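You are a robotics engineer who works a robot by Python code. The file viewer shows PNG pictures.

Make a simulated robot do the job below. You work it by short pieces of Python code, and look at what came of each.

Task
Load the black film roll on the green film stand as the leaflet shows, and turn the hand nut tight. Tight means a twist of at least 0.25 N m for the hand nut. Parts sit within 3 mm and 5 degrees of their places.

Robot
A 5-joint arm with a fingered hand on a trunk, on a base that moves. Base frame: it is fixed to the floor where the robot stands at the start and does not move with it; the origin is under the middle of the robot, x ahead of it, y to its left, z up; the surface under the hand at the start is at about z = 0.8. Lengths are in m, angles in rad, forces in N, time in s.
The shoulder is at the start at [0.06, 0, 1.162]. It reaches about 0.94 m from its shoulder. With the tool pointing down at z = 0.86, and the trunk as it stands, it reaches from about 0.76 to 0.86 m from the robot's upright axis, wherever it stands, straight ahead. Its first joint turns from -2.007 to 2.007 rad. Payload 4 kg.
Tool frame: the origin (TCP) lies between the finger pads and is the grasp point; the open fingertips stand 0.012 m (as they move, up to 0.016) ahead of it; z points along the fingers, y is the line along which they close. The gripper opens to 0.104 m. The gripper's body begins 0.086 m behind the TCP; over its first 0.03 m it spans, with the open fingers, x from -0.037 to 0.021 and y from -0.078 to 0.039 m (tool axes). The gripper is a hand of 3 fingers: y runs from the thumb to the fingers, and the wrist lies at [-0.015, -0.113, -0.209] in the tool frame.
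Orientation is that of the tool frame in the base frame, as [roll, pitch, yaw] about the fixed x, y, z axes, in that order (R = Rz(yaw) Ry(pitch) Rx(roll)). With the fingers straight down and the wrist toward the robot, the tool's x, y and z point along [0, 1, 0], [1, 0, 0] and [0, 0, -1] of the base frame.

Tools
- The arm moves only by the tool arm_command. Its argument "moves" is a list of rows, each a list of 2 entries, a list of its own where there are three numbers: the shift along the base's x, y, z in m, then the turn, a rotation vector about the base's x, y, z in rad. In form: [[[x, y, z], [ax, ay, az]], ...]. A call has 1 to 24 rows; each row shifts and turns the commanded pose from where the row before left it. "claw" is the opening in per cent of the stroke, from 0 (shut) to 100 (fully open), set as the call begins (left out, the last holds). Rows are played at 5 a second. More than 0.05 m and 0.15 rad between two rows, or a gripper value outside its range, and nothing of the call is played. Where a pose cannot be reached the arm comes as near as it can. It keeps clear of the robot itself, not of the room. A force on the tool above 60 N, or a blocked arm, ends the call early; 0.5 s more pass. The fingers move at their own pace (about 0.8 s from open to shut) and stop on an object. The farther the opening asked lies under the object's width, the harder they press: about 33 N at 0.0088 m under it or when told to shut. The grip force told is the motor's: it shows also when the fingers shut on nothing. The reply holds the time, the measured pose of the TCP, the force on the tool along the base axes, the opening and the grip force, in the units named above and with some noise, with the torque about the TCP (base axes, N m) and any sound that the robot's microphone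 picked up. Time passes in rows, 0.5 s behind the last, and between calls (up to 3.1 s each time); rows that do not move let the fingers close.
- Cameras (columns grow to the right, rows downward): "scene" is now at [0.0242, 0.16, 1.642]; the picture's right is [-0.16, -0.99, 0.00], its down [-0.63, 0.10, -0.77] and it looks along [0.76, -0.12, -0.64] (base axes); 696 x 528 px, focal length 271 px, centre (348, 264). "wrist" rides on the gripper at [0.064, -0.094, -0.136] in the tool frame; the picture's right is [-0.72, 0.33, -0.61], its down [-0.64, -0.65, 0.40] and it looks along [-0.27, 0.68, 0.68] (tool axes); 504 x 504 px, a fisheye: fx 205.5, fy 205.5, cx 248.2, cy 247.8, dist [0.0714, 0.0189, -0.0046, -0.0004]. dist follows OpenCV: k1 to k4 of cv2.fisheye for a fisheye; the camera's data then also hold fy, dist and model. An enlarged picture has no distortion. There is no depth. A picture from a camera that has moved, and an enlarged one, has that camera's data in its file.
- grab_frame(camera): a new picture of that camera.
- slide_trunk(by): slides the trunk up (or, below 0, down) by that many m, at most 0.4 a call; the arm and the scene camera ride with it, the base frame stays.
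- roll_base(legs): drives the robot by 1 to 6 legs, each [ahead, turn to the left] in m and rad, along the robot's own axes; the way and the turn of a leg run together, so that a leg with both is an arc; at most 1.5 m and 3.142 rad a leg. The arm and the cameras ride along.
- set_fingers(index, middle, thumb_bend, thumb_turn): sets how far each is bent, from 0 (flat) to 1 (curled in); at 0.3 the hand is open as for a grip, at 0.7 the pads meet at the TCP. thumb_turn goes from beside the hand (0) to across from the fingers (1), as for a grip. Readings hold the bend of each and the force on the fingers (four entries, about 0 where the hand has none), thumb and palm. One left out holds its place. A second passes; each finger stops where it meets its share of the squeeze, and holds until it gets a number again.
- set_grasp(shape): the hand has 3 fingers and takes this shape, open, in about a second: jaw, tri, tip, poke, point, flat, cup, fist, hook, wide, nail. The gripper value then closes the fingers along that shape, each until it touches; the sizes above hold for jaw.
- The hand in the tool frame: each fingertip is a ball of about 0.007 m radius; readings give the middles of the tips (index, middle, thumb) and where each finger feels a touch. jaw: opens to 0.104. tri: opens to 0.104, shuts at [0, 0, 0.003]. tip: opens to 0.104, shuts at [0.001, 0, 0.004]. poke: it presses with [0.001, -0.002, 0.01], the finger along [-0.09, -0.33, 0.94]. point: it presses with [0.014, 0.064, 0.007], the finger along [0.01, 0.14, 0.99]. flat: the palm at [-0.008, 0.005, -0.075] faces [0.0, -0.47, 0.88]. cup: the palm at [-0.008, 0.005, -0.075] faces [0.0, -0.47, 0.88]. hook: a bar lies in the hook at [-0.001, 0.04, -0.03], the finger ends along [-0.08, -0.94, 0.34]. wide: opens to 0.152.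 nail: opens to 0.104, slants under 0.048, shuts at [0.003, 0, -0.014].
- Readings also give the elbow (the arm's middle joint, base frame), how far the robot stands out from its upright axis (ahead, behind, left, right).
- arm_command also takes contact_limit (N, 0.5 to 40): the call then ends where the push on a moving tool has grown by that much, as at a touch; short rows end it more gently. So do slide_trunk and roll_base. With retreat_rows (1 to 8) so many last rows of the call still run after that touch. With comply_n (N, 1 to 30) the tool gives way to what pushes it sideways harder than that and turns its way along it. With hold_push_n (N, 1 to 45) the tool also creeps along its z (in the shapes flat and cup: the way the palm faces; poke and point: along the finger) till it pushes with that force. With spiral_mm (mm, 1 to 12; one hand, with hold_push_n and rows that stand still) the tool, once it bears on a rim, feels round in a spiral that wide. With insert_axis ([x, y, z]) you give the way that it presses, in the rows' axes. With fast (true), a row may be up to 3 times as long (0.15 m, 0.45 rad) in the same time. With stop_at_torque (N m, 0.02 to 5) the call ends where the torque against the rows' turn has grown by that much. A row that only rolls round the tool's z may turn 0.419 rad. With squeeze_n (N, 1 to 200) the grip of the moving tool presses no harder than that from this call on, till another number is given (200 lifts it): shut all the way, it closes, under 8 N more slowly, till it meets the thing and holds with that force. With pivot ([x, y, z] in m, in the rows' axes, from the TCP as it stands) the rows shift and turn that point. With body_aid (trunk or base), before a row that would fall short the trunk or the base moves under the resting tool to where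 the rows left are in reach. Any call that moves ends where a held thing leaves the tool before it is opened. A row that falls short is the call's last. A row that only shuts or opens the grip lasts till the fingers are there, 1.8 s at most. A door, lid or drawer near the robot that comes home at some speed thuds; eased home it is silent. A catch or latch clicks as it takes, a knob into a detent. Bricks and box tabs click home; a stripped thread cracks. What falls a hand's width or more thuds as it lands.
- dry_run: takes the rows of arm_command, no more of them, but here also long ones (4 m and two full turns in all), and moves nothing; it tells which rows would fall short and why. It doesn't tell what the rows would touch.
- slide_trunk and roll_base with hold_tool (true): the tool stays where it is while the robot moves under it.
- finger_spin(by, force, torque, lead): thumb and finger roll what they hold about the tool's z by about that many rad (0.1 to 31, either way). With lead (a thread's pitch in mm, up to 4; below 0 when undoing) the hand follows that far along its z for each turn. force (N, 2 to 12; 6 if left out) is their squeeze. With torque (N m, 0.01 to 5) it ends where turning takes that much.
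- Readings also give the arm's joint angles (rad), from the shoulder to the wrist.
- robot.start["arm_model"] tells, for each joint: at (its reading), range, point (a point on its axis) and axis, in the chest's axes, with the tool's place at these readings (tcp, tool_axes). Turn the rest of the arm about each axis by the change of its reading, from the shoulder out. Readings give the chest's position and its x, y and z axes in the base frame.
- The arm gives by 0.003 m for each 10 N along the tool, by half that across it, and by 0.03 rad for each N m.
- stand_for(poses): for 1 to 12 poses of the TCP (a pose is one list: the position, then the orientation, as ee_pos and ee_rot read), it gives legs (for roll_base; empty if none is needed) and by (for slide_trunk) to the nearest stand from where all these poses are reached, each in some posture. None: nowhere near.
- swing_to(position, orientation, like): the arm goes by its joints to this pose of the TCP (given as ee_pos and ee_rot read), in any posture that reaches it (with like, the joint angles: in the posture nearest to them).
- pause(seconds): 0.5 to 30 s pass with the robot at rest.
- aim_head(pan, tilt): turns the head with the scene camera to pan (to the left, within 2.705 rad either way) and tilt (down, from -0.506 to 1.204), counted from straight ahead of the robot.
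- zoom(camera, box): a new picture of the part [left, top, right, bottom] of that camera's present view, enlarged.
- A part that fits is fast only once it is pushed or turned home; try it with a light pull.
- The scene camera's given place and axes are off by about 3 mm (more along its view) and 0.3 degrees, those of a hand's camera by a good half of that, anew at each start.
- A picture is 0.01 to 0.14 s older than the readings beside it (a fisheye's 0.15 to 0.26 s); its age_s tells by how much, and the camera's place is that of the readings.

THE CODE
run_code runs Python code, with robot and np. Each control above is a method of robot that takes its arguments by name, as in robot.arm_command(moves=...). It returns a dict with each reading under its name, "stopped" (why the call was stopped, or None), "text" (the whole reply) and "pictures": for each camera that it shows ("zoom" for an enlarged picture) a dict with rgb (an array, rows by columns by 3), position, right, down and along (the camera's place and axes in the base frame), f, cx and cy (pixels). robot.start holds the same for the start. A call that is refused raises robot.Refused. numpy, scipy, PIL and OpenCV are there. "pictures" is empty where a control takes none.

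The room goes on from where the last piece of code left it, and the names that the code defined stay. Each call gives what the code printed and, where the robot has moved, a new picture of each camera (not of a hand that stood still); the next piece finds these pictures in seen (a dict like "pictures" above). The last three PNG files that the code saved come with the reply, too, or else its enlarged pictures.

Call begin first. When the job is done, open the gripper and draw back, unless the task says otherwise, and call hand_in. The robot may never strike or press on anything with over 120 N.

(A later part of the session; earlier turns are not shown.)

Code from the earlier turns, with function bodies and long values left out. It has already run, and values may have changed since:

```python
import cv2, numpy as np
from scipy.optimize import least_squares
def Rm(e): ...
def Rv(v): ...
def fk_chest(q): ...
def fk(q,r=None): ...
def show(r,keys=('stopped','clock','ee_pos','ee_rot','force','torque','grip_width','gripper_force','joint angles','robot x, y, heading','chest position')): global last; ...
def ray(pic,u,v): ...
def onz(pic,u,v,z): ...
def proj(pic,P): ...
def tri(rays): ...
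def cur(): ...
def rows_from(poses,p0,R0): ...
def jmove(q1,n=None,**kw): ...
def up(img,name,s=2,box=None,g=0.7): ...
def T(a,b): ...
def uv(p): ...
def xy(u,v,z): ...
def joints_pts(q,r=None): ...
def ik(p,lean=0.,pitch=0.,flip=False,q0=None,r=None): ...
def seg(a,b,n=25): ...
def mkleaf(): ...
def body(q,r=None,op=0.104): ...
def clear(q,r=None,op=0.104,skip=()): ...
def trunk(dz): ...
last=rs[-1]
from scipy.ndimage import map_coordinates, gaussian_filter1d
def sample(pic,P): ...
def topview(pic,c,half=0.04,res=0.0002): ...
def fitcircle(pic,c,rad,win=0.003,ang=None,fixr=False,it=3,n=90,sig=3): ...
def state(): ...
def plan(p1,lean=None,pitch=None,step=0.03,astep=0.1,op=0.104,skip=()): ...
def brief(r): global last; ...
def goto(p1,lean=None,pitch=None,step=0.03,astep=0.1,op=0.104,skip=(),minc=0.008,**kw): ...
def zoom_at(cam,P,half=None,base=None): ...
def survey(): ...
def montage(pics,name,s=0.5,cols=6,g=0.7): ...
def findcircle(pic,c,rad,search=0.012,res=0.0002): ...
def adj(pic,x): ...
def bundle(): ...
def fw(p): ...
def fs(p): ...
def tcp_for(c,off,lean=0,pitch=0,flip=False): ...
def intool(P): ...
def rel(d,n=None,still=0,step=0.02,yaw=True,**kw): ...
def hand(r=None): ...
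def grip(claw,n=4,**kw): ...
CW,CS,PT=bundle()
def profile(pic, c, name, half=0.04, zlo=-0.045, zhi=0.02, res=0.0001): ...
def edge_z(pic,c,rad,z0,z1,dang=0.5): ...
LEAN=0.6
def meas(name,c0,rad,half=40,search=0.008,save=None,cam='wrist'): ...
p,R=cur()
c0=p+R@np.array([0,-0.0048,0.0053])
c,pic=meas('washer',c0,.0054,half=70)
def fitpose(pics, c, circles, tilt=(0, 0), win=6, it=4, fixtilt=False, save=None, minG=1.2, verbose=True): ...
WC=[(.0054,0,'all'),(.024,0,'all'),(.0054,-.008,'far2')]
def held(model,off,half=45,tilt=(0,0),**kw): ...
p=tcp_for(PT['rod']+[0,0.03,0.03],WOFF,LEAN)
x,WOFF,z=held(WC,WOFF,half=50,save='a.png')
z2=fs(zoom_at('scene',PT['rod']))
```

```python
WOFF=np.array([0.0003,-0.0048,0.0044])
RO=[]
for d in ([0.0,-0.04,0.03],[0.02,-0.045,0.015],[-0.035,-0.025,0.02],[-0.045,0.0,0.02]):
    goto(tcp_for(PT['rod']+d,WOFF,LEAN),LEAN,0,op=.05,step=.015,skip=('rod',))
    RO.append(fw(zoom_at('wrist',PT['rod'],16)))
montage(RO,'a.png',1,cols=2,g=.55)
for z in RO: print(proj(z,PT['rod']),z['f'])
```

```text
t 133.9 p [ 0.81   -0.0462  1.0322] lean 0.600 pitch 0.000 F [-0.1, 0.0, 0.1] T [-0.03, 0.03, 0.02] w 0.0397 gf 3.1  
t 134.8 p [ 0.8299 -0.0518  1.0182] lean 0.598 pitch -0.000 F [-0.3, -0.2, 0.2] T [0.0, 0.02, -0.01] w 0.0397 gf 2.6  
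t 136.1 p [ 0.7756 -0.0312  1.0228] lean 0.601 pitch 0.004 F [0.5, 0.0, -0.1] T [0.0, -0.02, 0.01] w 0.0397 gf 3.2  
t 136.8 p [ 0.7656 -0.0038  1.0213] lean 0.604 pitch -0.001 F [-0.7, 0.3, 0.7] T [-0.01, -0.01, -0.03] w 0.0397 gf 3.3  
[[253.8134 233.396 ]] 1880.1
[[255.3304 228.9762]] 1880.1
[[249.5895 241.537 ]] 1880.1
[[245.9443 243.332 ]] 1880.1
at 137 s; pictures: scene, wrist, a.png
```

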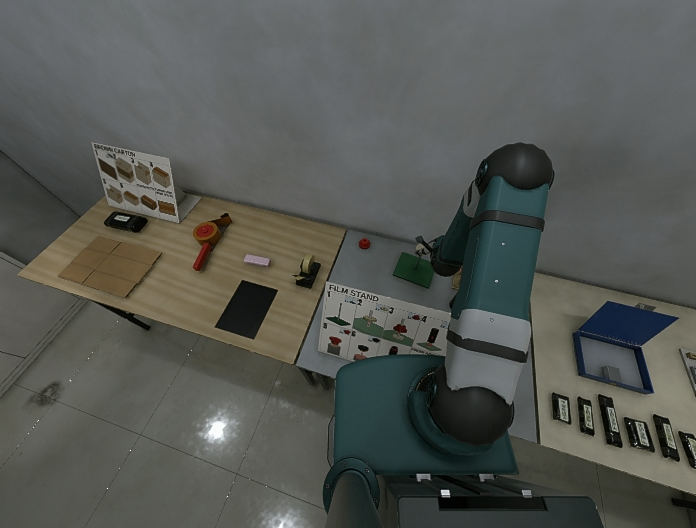

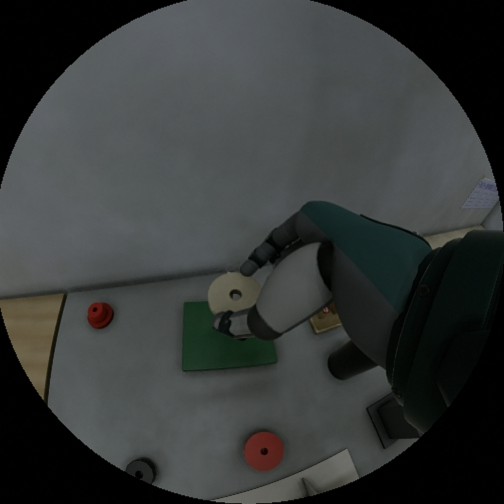

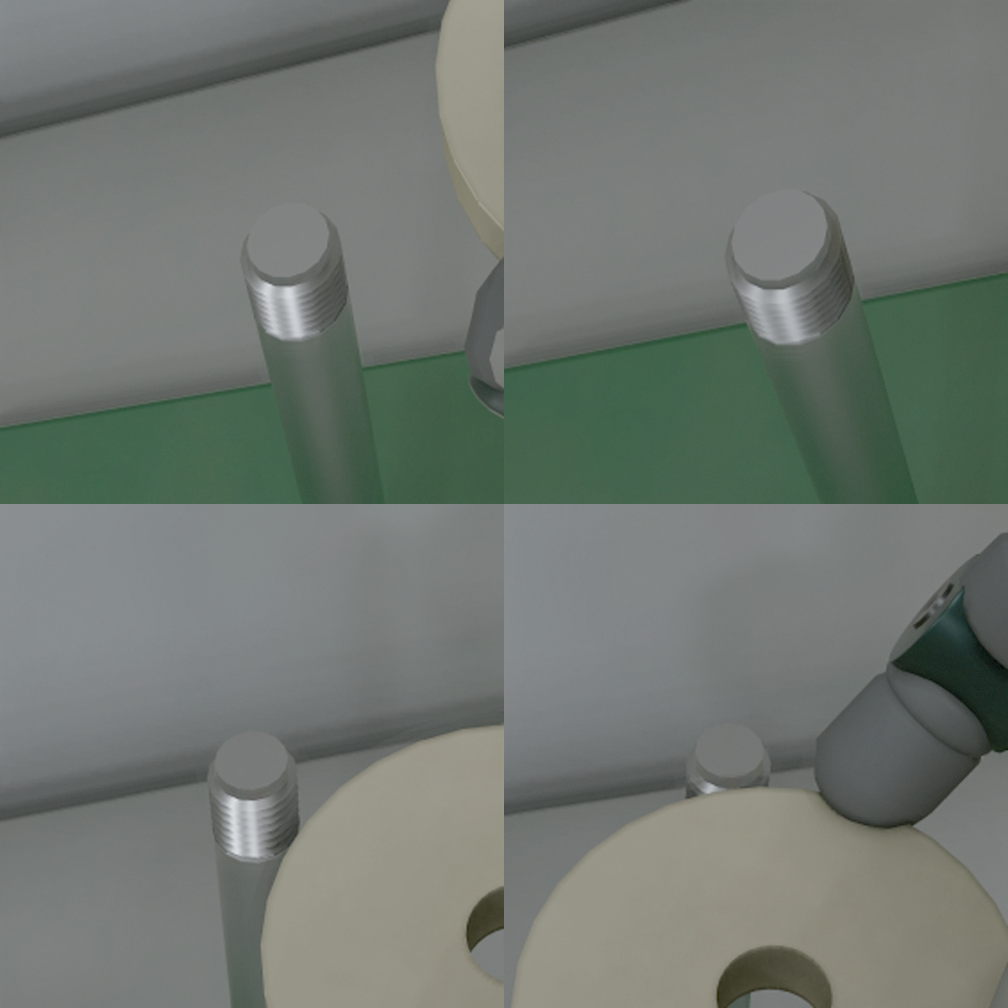

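```python
def settle(s=0.7):
    global last
    last=robot.pause(seconds=s); return last
RO=[]
for d in ([-0.045,0.0,0.02],[-0.035,-0.025,0.02],[0.02,-0.045,0.015],[0.0,-0.04,0.03],[0,-0.05,0.0],[-0.05,-0.02,0.002]):
    if RO:
        if len(RO)==5: goto(tcp_for(PT['rod']+[-0.05,-0.05,0.002],WOFF,LEAN),LEAN,0,op=.05,step=.015,skip=('rod',))
        goto(tcp_for(PT['rod']+d,WOFF,LEAN),LEAN,0,op=.05,step=.015,skip=('rod',))
    a=np.array(last['ee_pos']); settle(); print('  settle',np.array(last['ee_pos'])-a)
    RO.append(fw(zoom_at('wrist',PT['rod'],16)))
montage(RO,'a.png',1,cols=3,g=.55)
for z in RO: print(proj(z,PT['rod']),z['f'])
```

```text
settle [-0.0003  0.0005  0.    ]
t 138.4 p [ 0.7785 -0.0321  1.0233] lean 0.593 pitch -0.003 F [-0.8, 0.2, -0.7] T [0.01, 0.0, -0.04] w 0.0397 gf 3.2  
  settle [ 0.0001 -0.0003 -0.0003]
t 140.3 p [ 0.8288 -0.0515  1.018 ] lean 0.601 pitch -0.006 F [-1.5, -0.9, -0.5] T [0.03, 0.01, 0.02] w 0.0398 gf 3.3  
  settle [ 0.0003 -0.0003  0.    ]
t 141.7 p [ 0.811  -0.0466  1.0359] lean 0.601 pitch -0.001 F [-0.3, 1.1, 0.3] T [-0.01, 0.01, -0.04] w 0.0398 gf 2.5  
  settle [-0.0011  0.0015 -0.0011]
t 143.6 p [ 0.8101 -0.0547  1.0023] lean 0.603 pitch 0.002 F [0.1, -0.2, -0.1] T [0.02, 0.0, 0.02] w 0.0398 gf 2.9  
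  settle [ 0.0001  0.     -0.0001]
t 145.6 p [ 0.7609 -0.0569  1.005 ] lean 0.603 pitch 0.002 F [0.1, -0.1, -0.1] T [0.03, 0.01, -0.02] w 0.0398 gf 3.0  
t 146.7 p [ 0.7601 -0.0248  1.0047] lean 0.599 pitch 0.000 F [0.7, 0.4, 0.2] T [0.0, -0.03, -0.01] w 0.0398 gf 3.3  
  settle [-0.0001  0.0002  0.0001]
[[246.0068 244.0196]] 1880.1
[[249.5558 240.9993]] 1880.1
[[254.8138 229.1809]] 1880.1
[[253.8238 233.2124]] 1880.1
[[255.6899 235.0371]] 1880.1
[[247.9329 245.4405]] 1880.1
at 147 s; pictures: scene, wrist, a.png
```

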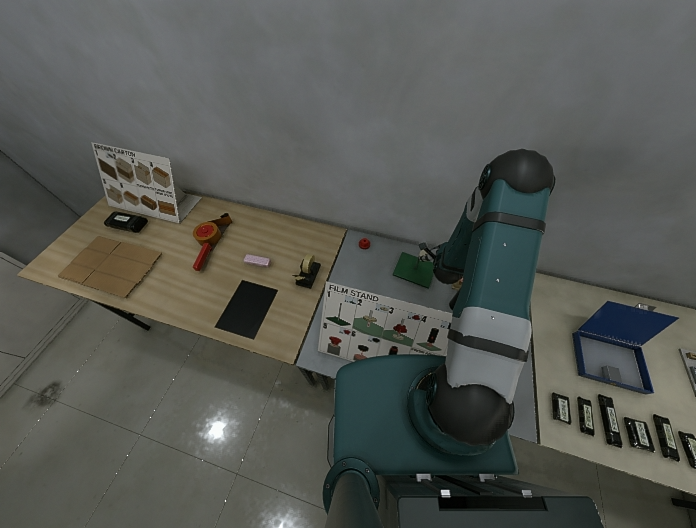

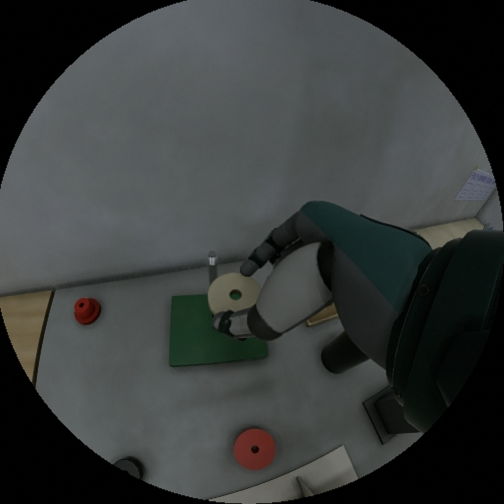

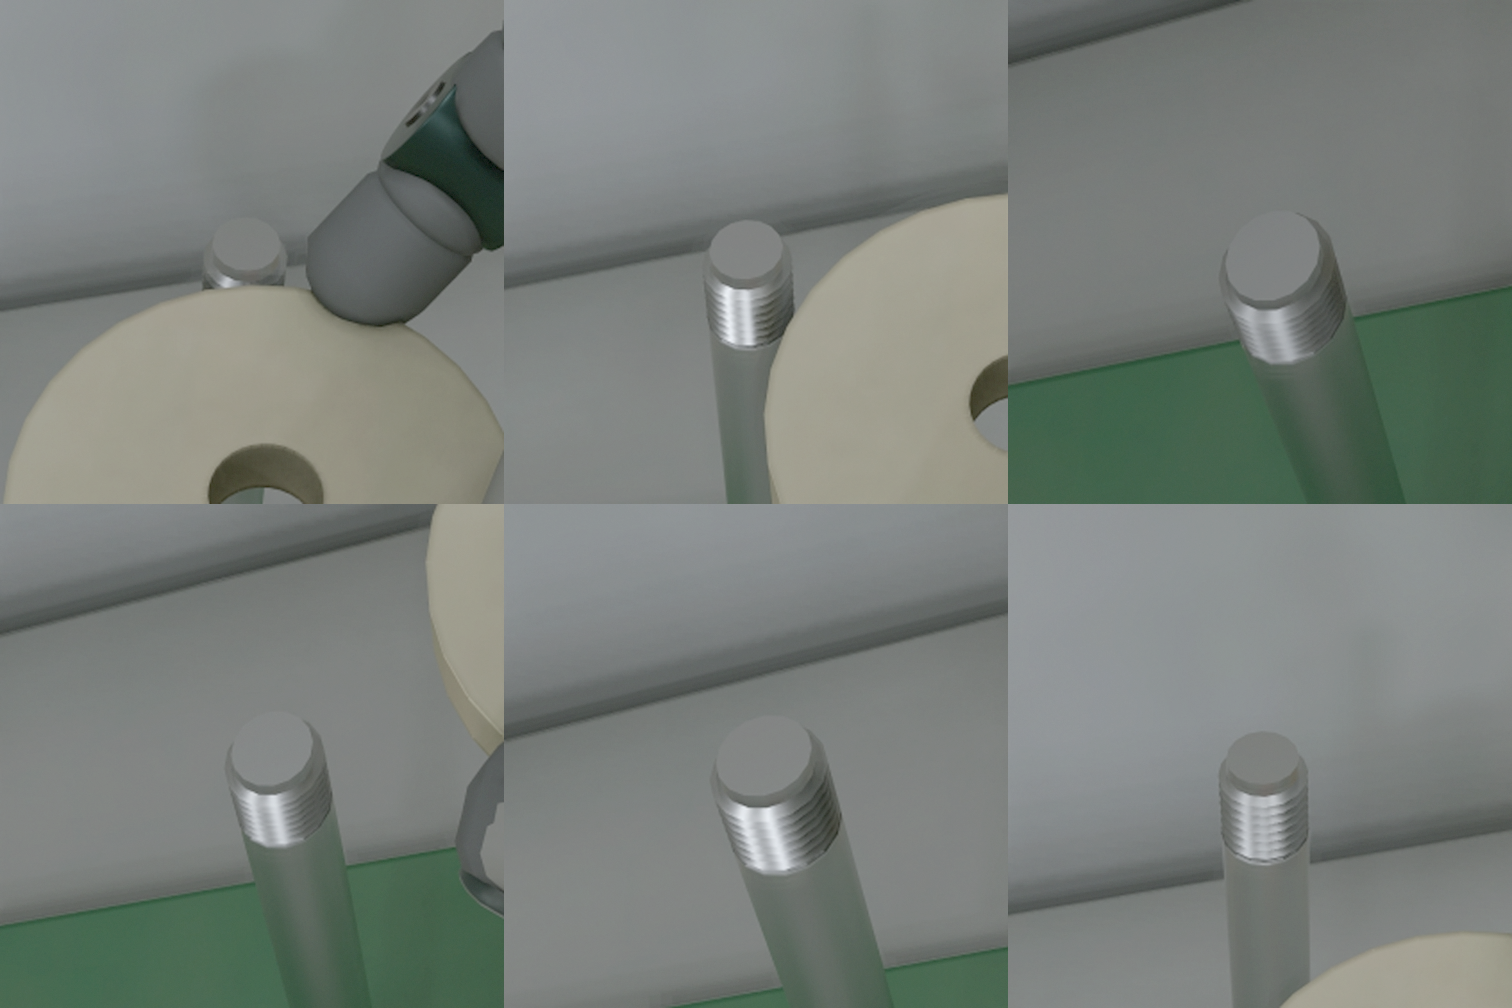

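```python
cs=[(246,244),(243,251),(264,256),(272,245),(259,253),(255,254)]
ROD,res=tri([ray(z,*c) for z,c in zip(RO,cs)]); print(ROD,np.round(res,4))
for z,c in zip(RO,cs): print(fitcircle(z,onz(z,*c,0.997),0.0041,win=0.0005,sig=5))
x,o,z=held(WC,WOFF,half=35,save='a.png')
```

```text
[ 0.8053 -0.0017  1.0008] [0.0012 0.0012 0.0008 0.0014 0.0003 0.0003]
(array([ 0.8095, -0.0013,  0.997 ]), np.float64(0.0039782081398020966), 2.2110733351938302e-05)
(array([ 0.8082, -0.0001,  0.997 ]), np.float64(0.003999769427857346), 2.1300561354766195e-05)
(array([ 0.8061, -0.0016,  0.997 ]), np.float64(0.003979656130714336), 2.388996027395023e-05)
(array([ 0.8074, -0.0026,  0.997 ]), np.float64(0.0039900399732073774), 3.726624468630311e-05)
(array([ 0.8074, -0.001 ,  0.997 ]), np.float64(0.0040006590941235225), 2.050855075037437e-05)
(array([ 0.8086, -0.0017,  0.997 ]), np.float64(0.004013627781372477), 3.9549113306806914e-05)
fit [ 0.7553 -0.0211  1.0044 -0.0196  0.0977] n 94 med res 0.51 inl 51
in tool [ 0.0008 -0.0058  0.001 ]
at 147 s; pictures: a.png
```

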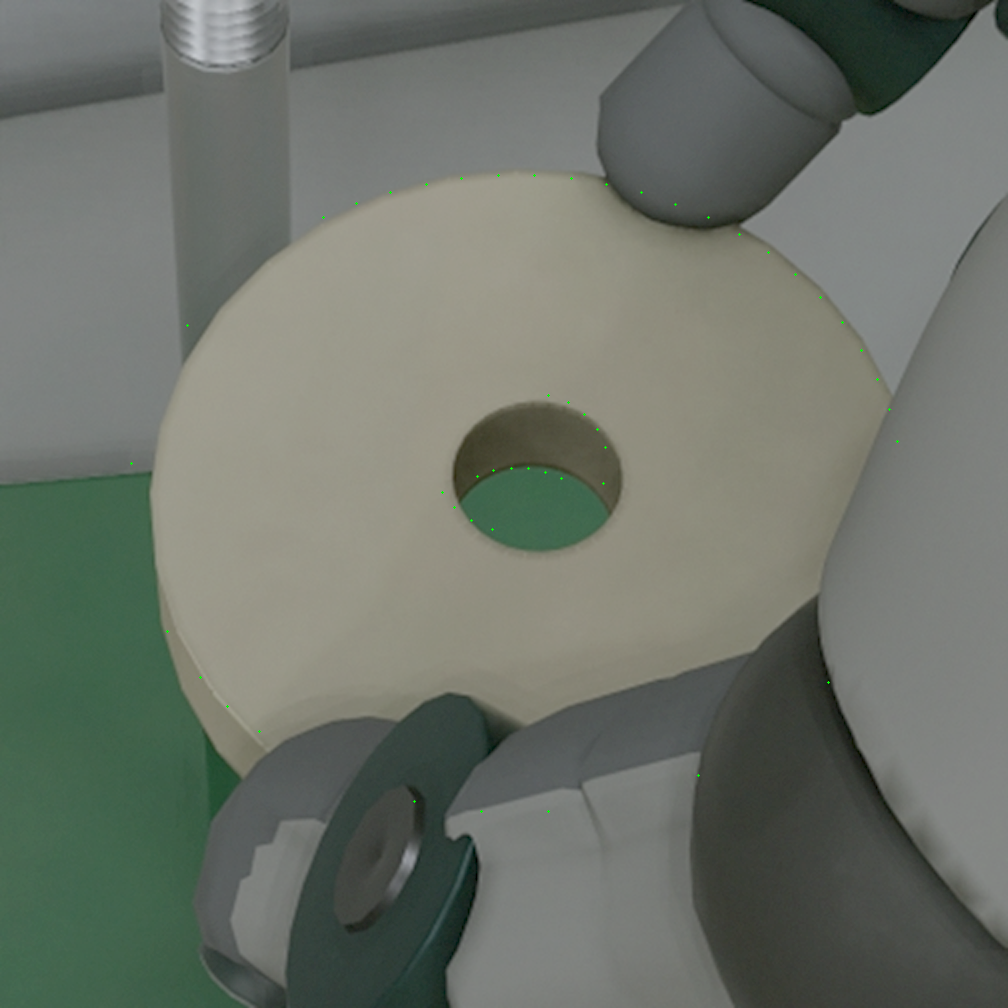

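```python
def held(model,off,half=45,tilt=(0,0),seed=.0054,**kw):
    p,R=cur(); z=fw(zoom_at('wrist',p+R@off,half)); c,rr,e=findcircle(z,p+R@off,seed,search=0.004)
    x=fitpose(z,c,model,tilt=tilt,**kw); o=intool(x[:3]); print('in tool',o,'cam in tool',intool(z['position'])); return x,o,z
WC=[(.0054,0,'all'),(.024,-0.0002,'all'),(.0054,-.008,'far2')]
x,o,z=held(WC,WOFF,half=35,save='a.png',win=8,it=5)
x,o,z=held(WC,WOFF,half=45,win=8,it=5)
ROD=np.array([.808,-.0014,.997])
rel([0,0,0.02])
goto(tcp_for(ROD+[0,0,0.025],WOFF,LEAN),LEAN,0,op=.05,step=.015,skip=('rod',)); settle()
x,o,z=held(WC,WOFF,half=35,win=8,it=5,save='b.png')
```

```text
fit [ 0.7554 -0.0222  1.0024 -0.0162  0.0021] n 143 med res 0.30 inl 108
in tool [-0.0012 -0.0052  0.0021] cam in tool [ 0.064  -0.0945 -0.1393]
fit [ 0.7555 -0.0222  1.0023 -0.0185  0.0051] n 151 med res 0.28 inl 119
in tool [-0.0012 -0.0051  0.0022] cam in tool [ 0.064  -0.0945 -0.1393]
t 148.1 p [ 0.7613 -0.0265  1.0257] lean 0.599 pitch 0.003 F [-0.1, 0.3, -0.1] T [0.0, -0.03, 0.0] w 0.0398 gf 3.3  
t 149.2 p [ 0.8114 -0.0032  1.0236] lean 0.599 pitch -0.003 F [0.2, -0.5, 0.0] T [0.02, -0.03, 0.0] w 0.0398 gf 2.9  
fit [ 0.8064 -0.002   1.0201 -0.0219  0.0191] n 143 med res 0.45 inl 90
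in tool [-0.0025 -0.0049  0.0027] cam in tool [ 0.0631 -0.0945 -0.1387]
at 150 s; pictures: scene, wrist, a.png, b.png
```

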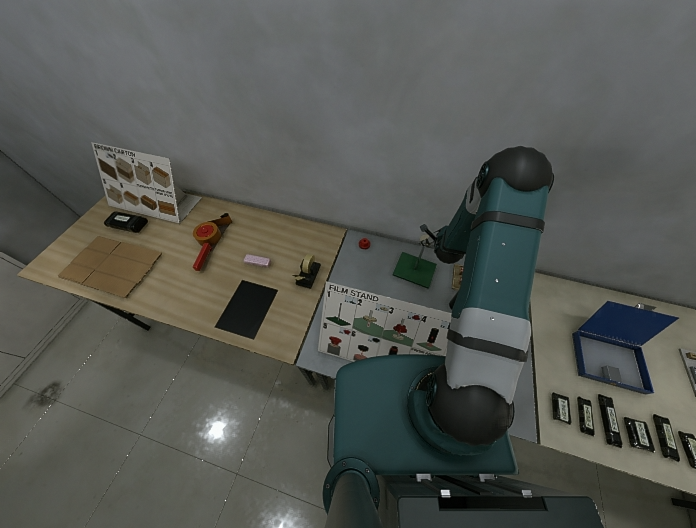

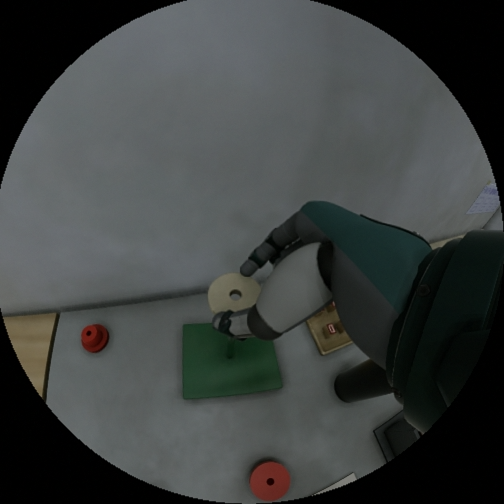

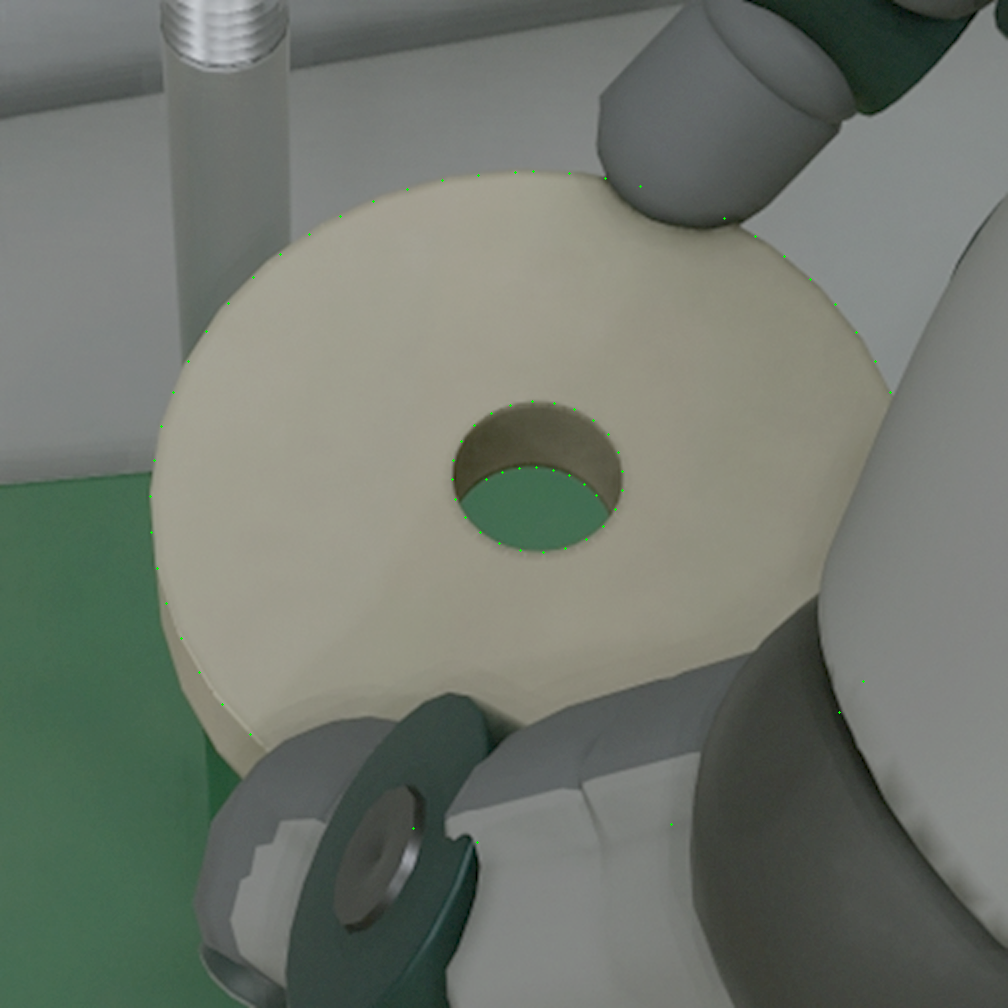

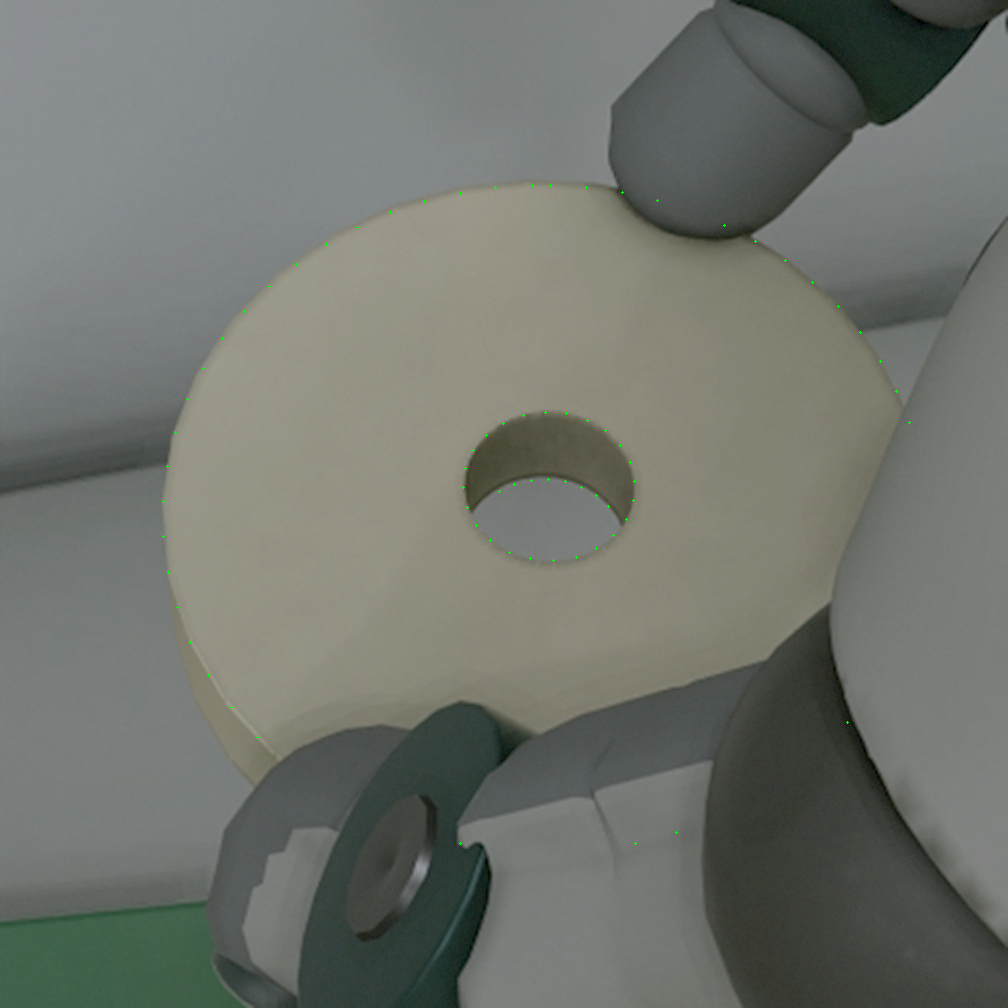

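```python
WOFF=np.array([-0.0012,-0.005,0.003])
rel([0.001,0.0003,-0.013],step=0.003,contact_limit=2); settle()
x,o,z=held(WC,WOFF,half=35,win=8,it=5)
zz=fw(zoom_at('wrist',x[:3]-[0,0,.005],14))
def drawc(pic,items,name,s=2):
    im=cv2.resize(pic['rgb'],None,fx=s,fy=s,interpolation=cv2.INTER_CUBIC); th=np.linspace(0,2*np.pi,40,endpoint=False)
    for c,rad,col in items:
        for a in proj(pic,np.array(c)+rad*np.stack([np.cos(th),np.sin(th),0*th],1)): cv2.circle(im,(int(a[0]*s),int(a[1]*s)),1,col,-1)
    up(im,name,1,g=.55)
drawc(zz,[(ROD,.004,(255,0,255)),(np.r_[x[:2],ROD[2]],.004,(0,255,0))],'a.png')
z2=fs(zoom_at('scene',ROD)); up(z2['rgb'],'b.png',3,box=[220,150,480,400],g=.55)
```

```text
t 151.2 p [ 0.8111 -0.0044  1.0126] lean 0.599 pitch -0.001 F [0.3, 1.3, 0.3] T [-0.01, -0.01, 0.02] w 0.0398 gf 3.2  
fit [ 0.8076 -0.001   1.0089 -0.0226  0.0097] n 140 med res 0.39 inl 96
in tool [-0.0007 -0.0045  0.0042] cam in tool [ 0.0649 -0.0945 -0.1375]
at 152 s; pictures: scene, wrist, a.png, b.png
```

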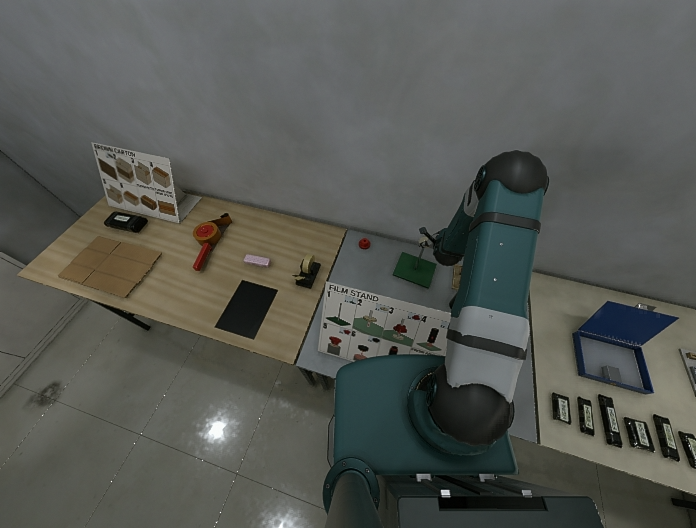

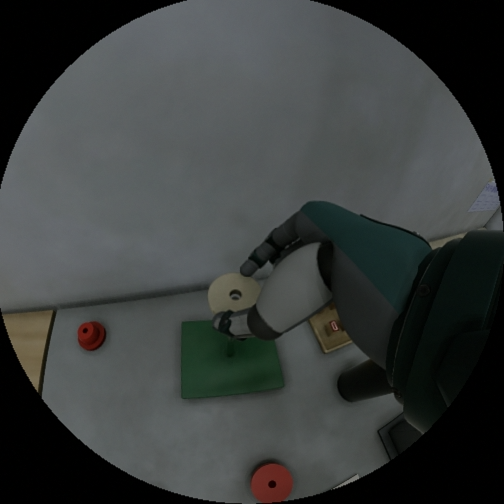

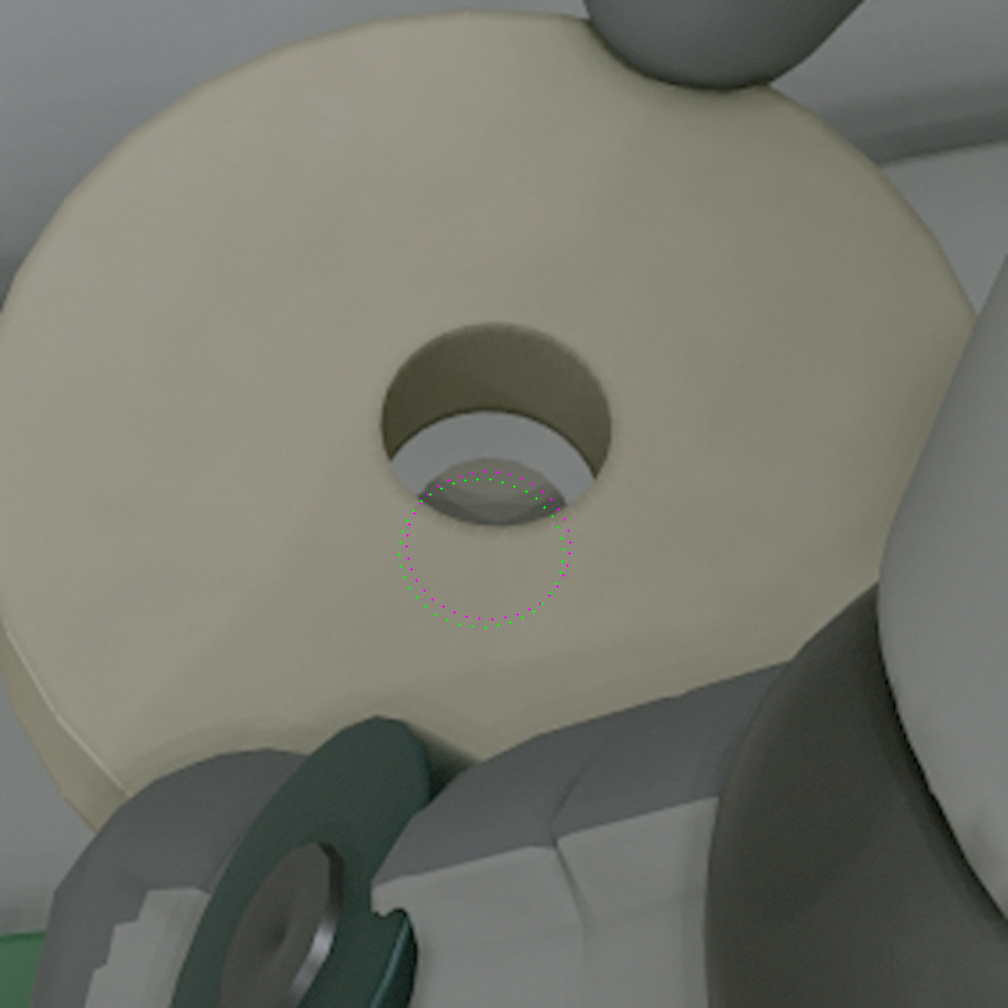

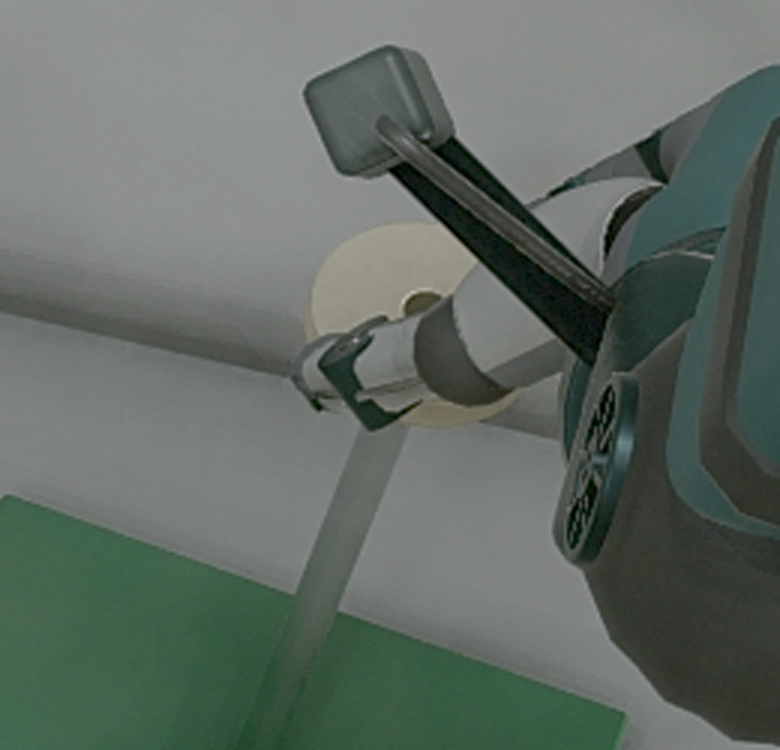

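```python
def viewdirs(pic,c):
    d=np.array(c)-pic['position']; d[2]=0; d/=np.linalg.norm(d); return d,np.array([d[1],-d[0],0])
fwd,rgt=viewdirs(zz,x[:3]); print(fwd,rgt)
def look(name=None):
    global x,zz
    settle(); x,o,z=held(WC,WOFF,half=35,win=8,it=5); zz=fw(zoom_at('wrist',x[:3]-[0,0,.005],14)); return zz['rgb'][100:360,120:380]
ims=[]
rel(0.0007*fwd+0.0005*rgt+[0,0,-0.0015],n=2); ims.append(look())
rel([0,0,-0.0015],n=2); ims.append(look()); hand()
montage(ims,'a.png',2,g=.55)
```

```text
[ 0.9893 -0.146   0.    ] [-0.146  -0.9893  0.    ]
t 152.6 p [ 0.8123 -0.005   1.0099] lean 0.599 pitch -0.001 F [0.3, 0.1, -0.3] T [0.01, -0.01, 0.0] w 0.0398 gf 2.8  
fit [ 0.8073 -0.0021  1.0059 -0.0207  0.0133] n 143 med res 0.40 inl 95
in tool [-0.002  -0.0059  0.0038] cam in tool [ 0.064  -0.0955 -0.1376]
t 154.0 p [ 0.8116 -0.005   1.0099] lean 0.599 pitch -0.001 F [-0.4, 0.5, -0.1] T [0.0, 0.0, 0.0] w 0.0398 gf 2.7  
fit [ 0.8073 -0.002   1.0044 -0.0195  0.0064] n 141 med res 0.39 inl 89
in tool [-0.0025 -0.0053  0.0051] cam in tool [ 0.0632 -0.0953 -0.1364]
{'shape': 'tip', 'bend': [0.57, 0.98, 0.52, 1.0], 'finger forces': [2.7, 0.1, 0.0, 0.0, 2.6, 0.0], 'fingertips': [[0.0002, 0.0228, 0.0042], [-0.0087, -0.0035, -0.0538], [-0.0001, -0.033, 0.0022]], 'touch': [[-0.0015, 0.0191, 0.0058], None, [-0.0022, -0.0287, 0.0059]]}
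at 155 s; pictures: scene, wrist, a.png
```

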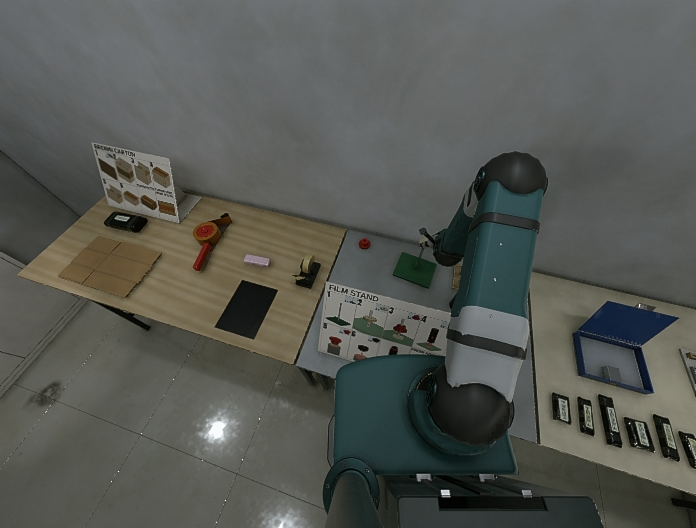

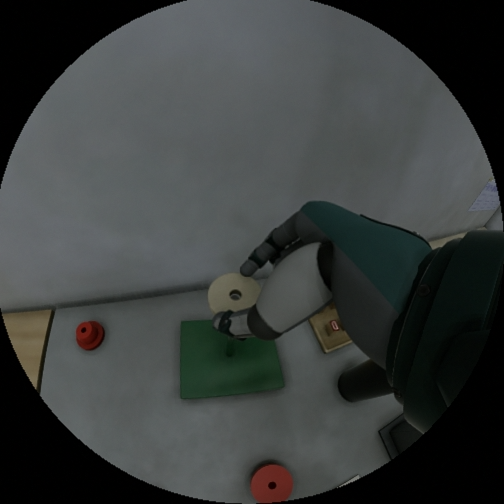

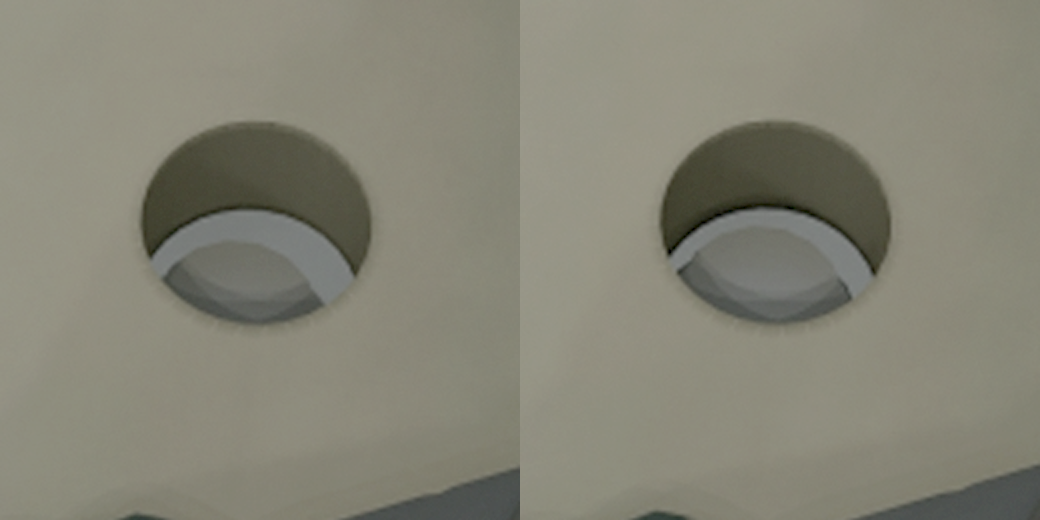

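```python
ims=[]
rel(-0.0002*rgt+[0,0,-0.002],n=2); ims.append(look()); hand()
if abs(x[3])<.06 and abs(x[4])<.06:
    rel([0,0,-0.002],n=2); ims.append(look()); hand()
montage(ims,'a.png',2,g=.55)
```

```text
t 155.4 p [ 0.8116 -0.0048  1.0052] lean 0.597 pitch -0.001 F [-0.4, -0.2, -0.2] T [0.01, 0.03, -0.02] w 0.0395 gf 3.0  
fit [ 0.8087 -0.0032  1.002   0.0065 -0.0053] n 141 med res 0.39 inl 93
in tool [-0.0016 -0.0033  0.0027] cam in tool [ 0.0643 -0.093  -0.139 ]
{'shape': 'tip', 'bend': [0.57, 0.98, 0.52, 1.0], 'finger forces': [2.6, 0.1, 0.1, 0.0, 3.0, 0.0], 'fingertips': [[0.0002, 0.0228, 0.0042], [-0.0087, -0.0035, -0.0538], [0.0007, -0.0332, 0.0034]], 'touch': [[-0.0018, 0.0181, 0.0067], None, [-0.0011, -0.028, 0.0058]]}
t 156.7 p [ 0.8114 -0.0056  1.0055] lean 0.599 pitch -0.001 F [-0.2, -0.4, 0.0] T [-0.03, 0.03, -0.02] w 0.0395 gf 2.7  
fit [ 0.8071 -0.0024  1.0006  0.012  -0.0024] n 136 med res 0.35 inl 91
in tool [-0.0019 -0.0051  0.0046] cam in tool [ 0.0643 -0.0947 -0.1368]
{'shape': 'tip', 'bend': [0.57, 0.97, 0.53, 1.0], 'finger forces': [2.5, 0.0, 0.0, 0.0, 2.7, 0.0], 'fingertips': [[0.0002, 0.0228, 0.0042], [-0.0087, -0.0035, -0.0538], [-0.0005, -0.0332, 0.0028]], 'touch': [[-0.0017, 0.0182, 0.006], None, [-0.0021, -0.0278, 0.0049]]}
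at 157 s; pictures: scene, wrist, a.png
```

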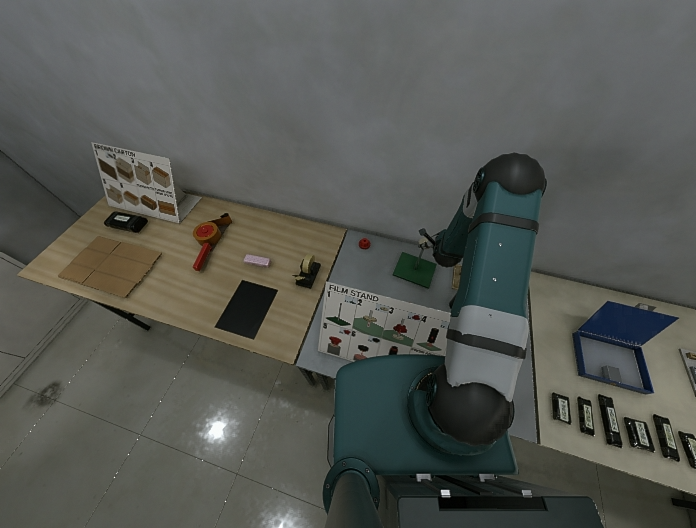

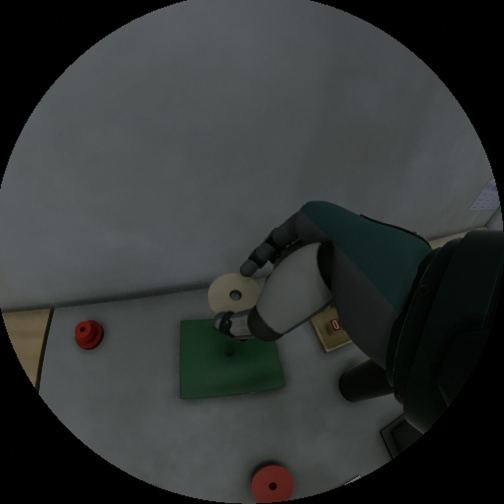

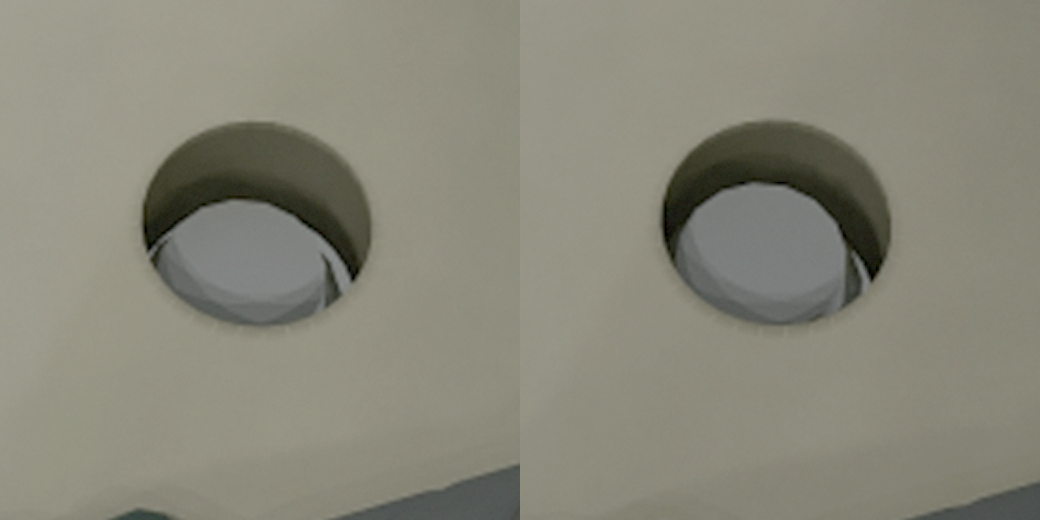

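```python
ims=[]
rel(-0.0004*rgt+[0,0,-0.005],n=4); ims.append(look()); hand()
rel([0,0,-0.012],n=6); settle(); hand()
p,R=cur(); z=fw(zoom_at('wrist',p+R@WOFF,40)); x=fitpose(z,p+R@WOFF,[(.024,-.0002,'all')],win=12,it=5,save='b.png'); print(intool(x[:3]))
montage(ims,'a.png',2,g=.55)
```

```text
t 158.7 p [ 0.8124 -0.0056  0.9992] lean 0.599 pitch -0.001 F [-0.3, -0.6, 0.0] T [0.01, 0.01, 0.03] w 0.0369 gf 3.1  
fit [ 0.8075 -0.0026  0.9927 -0.0067 -0.0557] n 48 med res 0.46 inl 29
in tool [-0.0034 -0.0061  0.006 ] cam in tool [ 0.0641 -0.0973 -0.1376]
{'shape': 'tip', 'bend': [0.63, 0.97, 0.55, 1.0], 'finger forces': [0.1, 0.1, 0.1, 0.0, 0.0, 0.0], 'fingertips': [[0.0011, 0.0168, 0.0028], [-0.0086, -0.0028, -0.0532], [0.0014, -0.026, 0.0032]]}
t 160.8 p [ 0.8122 -0.0054  0.999 ] lean 0.599 pitch -0.003 F [1.0, 0.5, 0.0] T [0.04, -0.02, 0.01] w 0.009 gf 5.1 STOP:stopped in row 1: the held thing left the tool; the commanded pose is now the measured one 
{'shape': 'tip', 'bend': [0.7, 0.99, 0.64, 1.0], 'finger forces': [4.3, 0.0, 0.0, 0.0, 4.5, 0.0], 'fingertips': [[0.001, 0.0049, 0.0039], [-0.0089, -0.003, -0.0554], [0.0011, -0.015, 0.0034]], 'touch': [[-0.0002, -0.0002, 0.0045], None, [0.0, -0.0097, 0.0048]]}
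fit [ 0.8039 -0.0017  1.0036 -0.1389  0.0463] n 39 med res 0.55 inl 20
[ 0.0024 -0.0093 -0.0034]
at 162 s; pictures: scene, wrist, b.png, a.png
```

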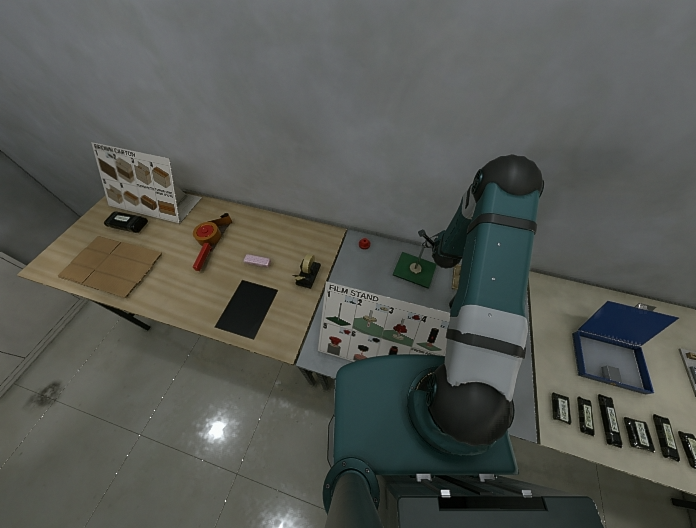

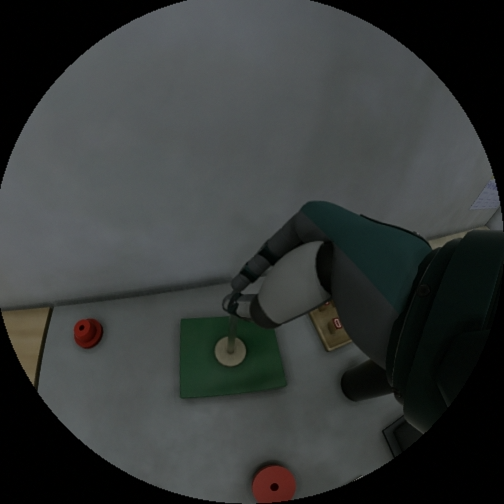

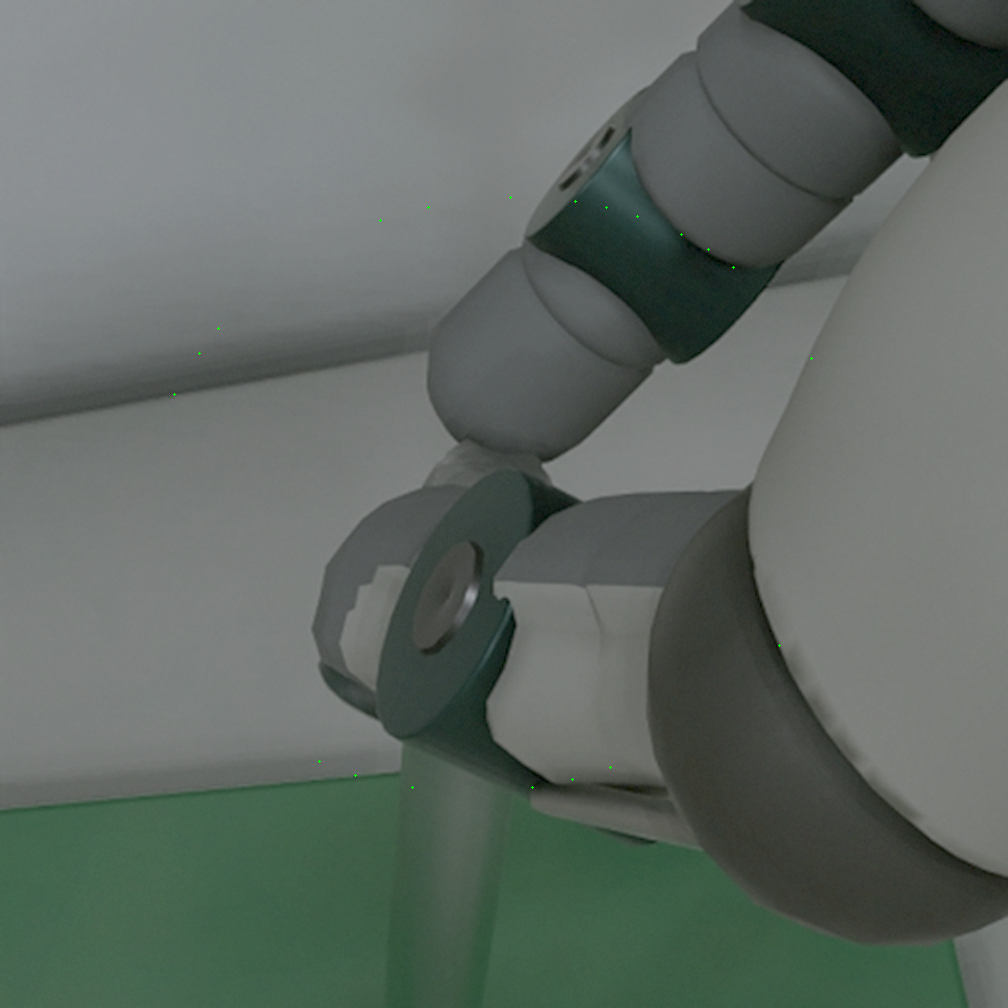

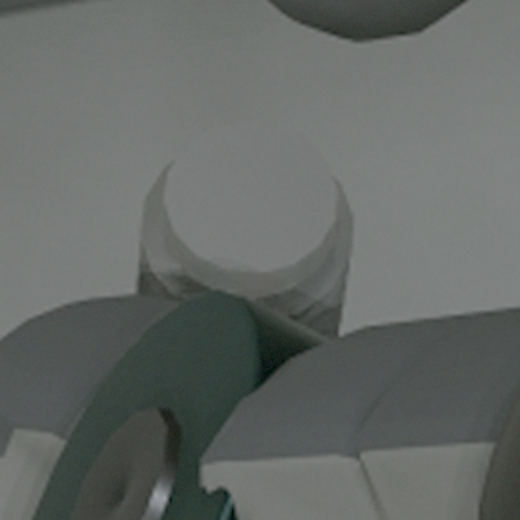

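```python
p,R=cur(); print('rod by touch',p+R@np.array([-0.0001,-0.005,0.0046]))
print(last['text'])
grip(70,n=4)
rel([0,0,0.04])
goto([.80,-.06,1.04],LEAN,0,op=.07); settle()
z=fw(zoom_at('wrist',[.808,-.0014,.82],28)); c,rr,e=findcircle(z,[.808,-.0014,.822],.024,search=.006); print(c,rr,e)
up(z['rgb'],'a.png',1.6)
goto([.80,.12,1.05],LEAN,0,op=.07)
r=robot.set_grasp(shape='jaw'); brief(r)
```

```text
rod by touch [ 0.8088 -0.0012  0.9957]
clock: 161.6
ee_pos: [0.8123, -0.0056, 0.9995]
ee_rot: [-3.14, -0.599, 1.145]
force: [-0.6, 0.2, 1.0]
mean force: [-0.4, 0.46, 0.07]
torque: [-0.02, -0.01, -0.01]
grip_width: 0.0057
gripper_force: 4.8
shape: tip
bend: [0.7, 0.99, 0.64, 1.0]
finger forces: [4.3, 0.0, 0.0, 0.0, 4.5, 0.0]
fingertips: [[0.001, 0.0049, 0.0039], [-0.0089, -0.003, -0.0554], [0.0011, -0.015, 0.0034]]
touch: [[-0.0002, -0.0002, 0.0045], -, [0.0, -0.0097, 0.0048]]
joint angles: [0.265, 1.028, 0.0, 1.927, 0.0, -0.665, 0.848]
elbow: [0.557, -0.0966, 1.5057]
trunk travel left (down, up): [-0.875, 0.115]
robot x, y, heading: [0.1974, -0.1933, 0.48]
stands out: [0.647, 0.286, 0.326, 0.326]
chest position: [0.1992, -0.1922, 1.3622]
chest axes: [[0.886, 0.4637, 0.0], [-0.4637, 0.886, -0.0001], [0.0, 0.0001, 1.0]]
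head pan, tilt: [-0.002, 1.0]
t 163.6 p [ 0.8124 -0.0057  0.9994] lean 0.599 pitch -0.001 F [0.5, 0.1, 0.4] T [0.01, -0.03, 0.0] w 0.0763 gf 0.0  
{'shape': 'tip', 'bend': [0.41, 0.93, 0.4, 1.0], 'finger forces': [0.0, 0.0, 0.1, 0.0, 0.0, 0.1], 'fingertips': [[0.0001, 0.0434, 0.0039], [-0.0095, -0.0034, -0.0476], [-0.0003, -0.0439, 0.0032]]}
t 164.4 p [ 0.8108 -0.0046  1.0395] lean 0.599 pitch -0.001 F [0.0, 0.6, 1.1] T [-0.02, 0.01, 0.02] w 0.0763 gf 0.1  
t 165.2 p [ 0.8011 -0.0597  1.0392] lean 0.600 pitch -0.003 F [0.6, 1.0, -0.1] T [-0.01, 0.06, -0.04] w 0.0763 gf 0.0  
[ 0.8073 -0.0017  0.822 ] 0.024097892129642196 3.8887830108929114e-05
t 167.6 p [0.7974 0.119  1.0495] lean 0.597 pitch -0.000 F [-0.9, -0.6, 0.2] T [-0.03, 0.0, 0.02] w 0.0763 gf 0.0  
t 168.5 p [0.7976 0.1195 1.0501] lean 0.602 pitch -0.000 F [-1.0, -0.6, -0.3] T [0.02, 0.04, -0.01] w 0.0923 gf 0.1
at 169 s; pictures: scene, wrist, a.png
```

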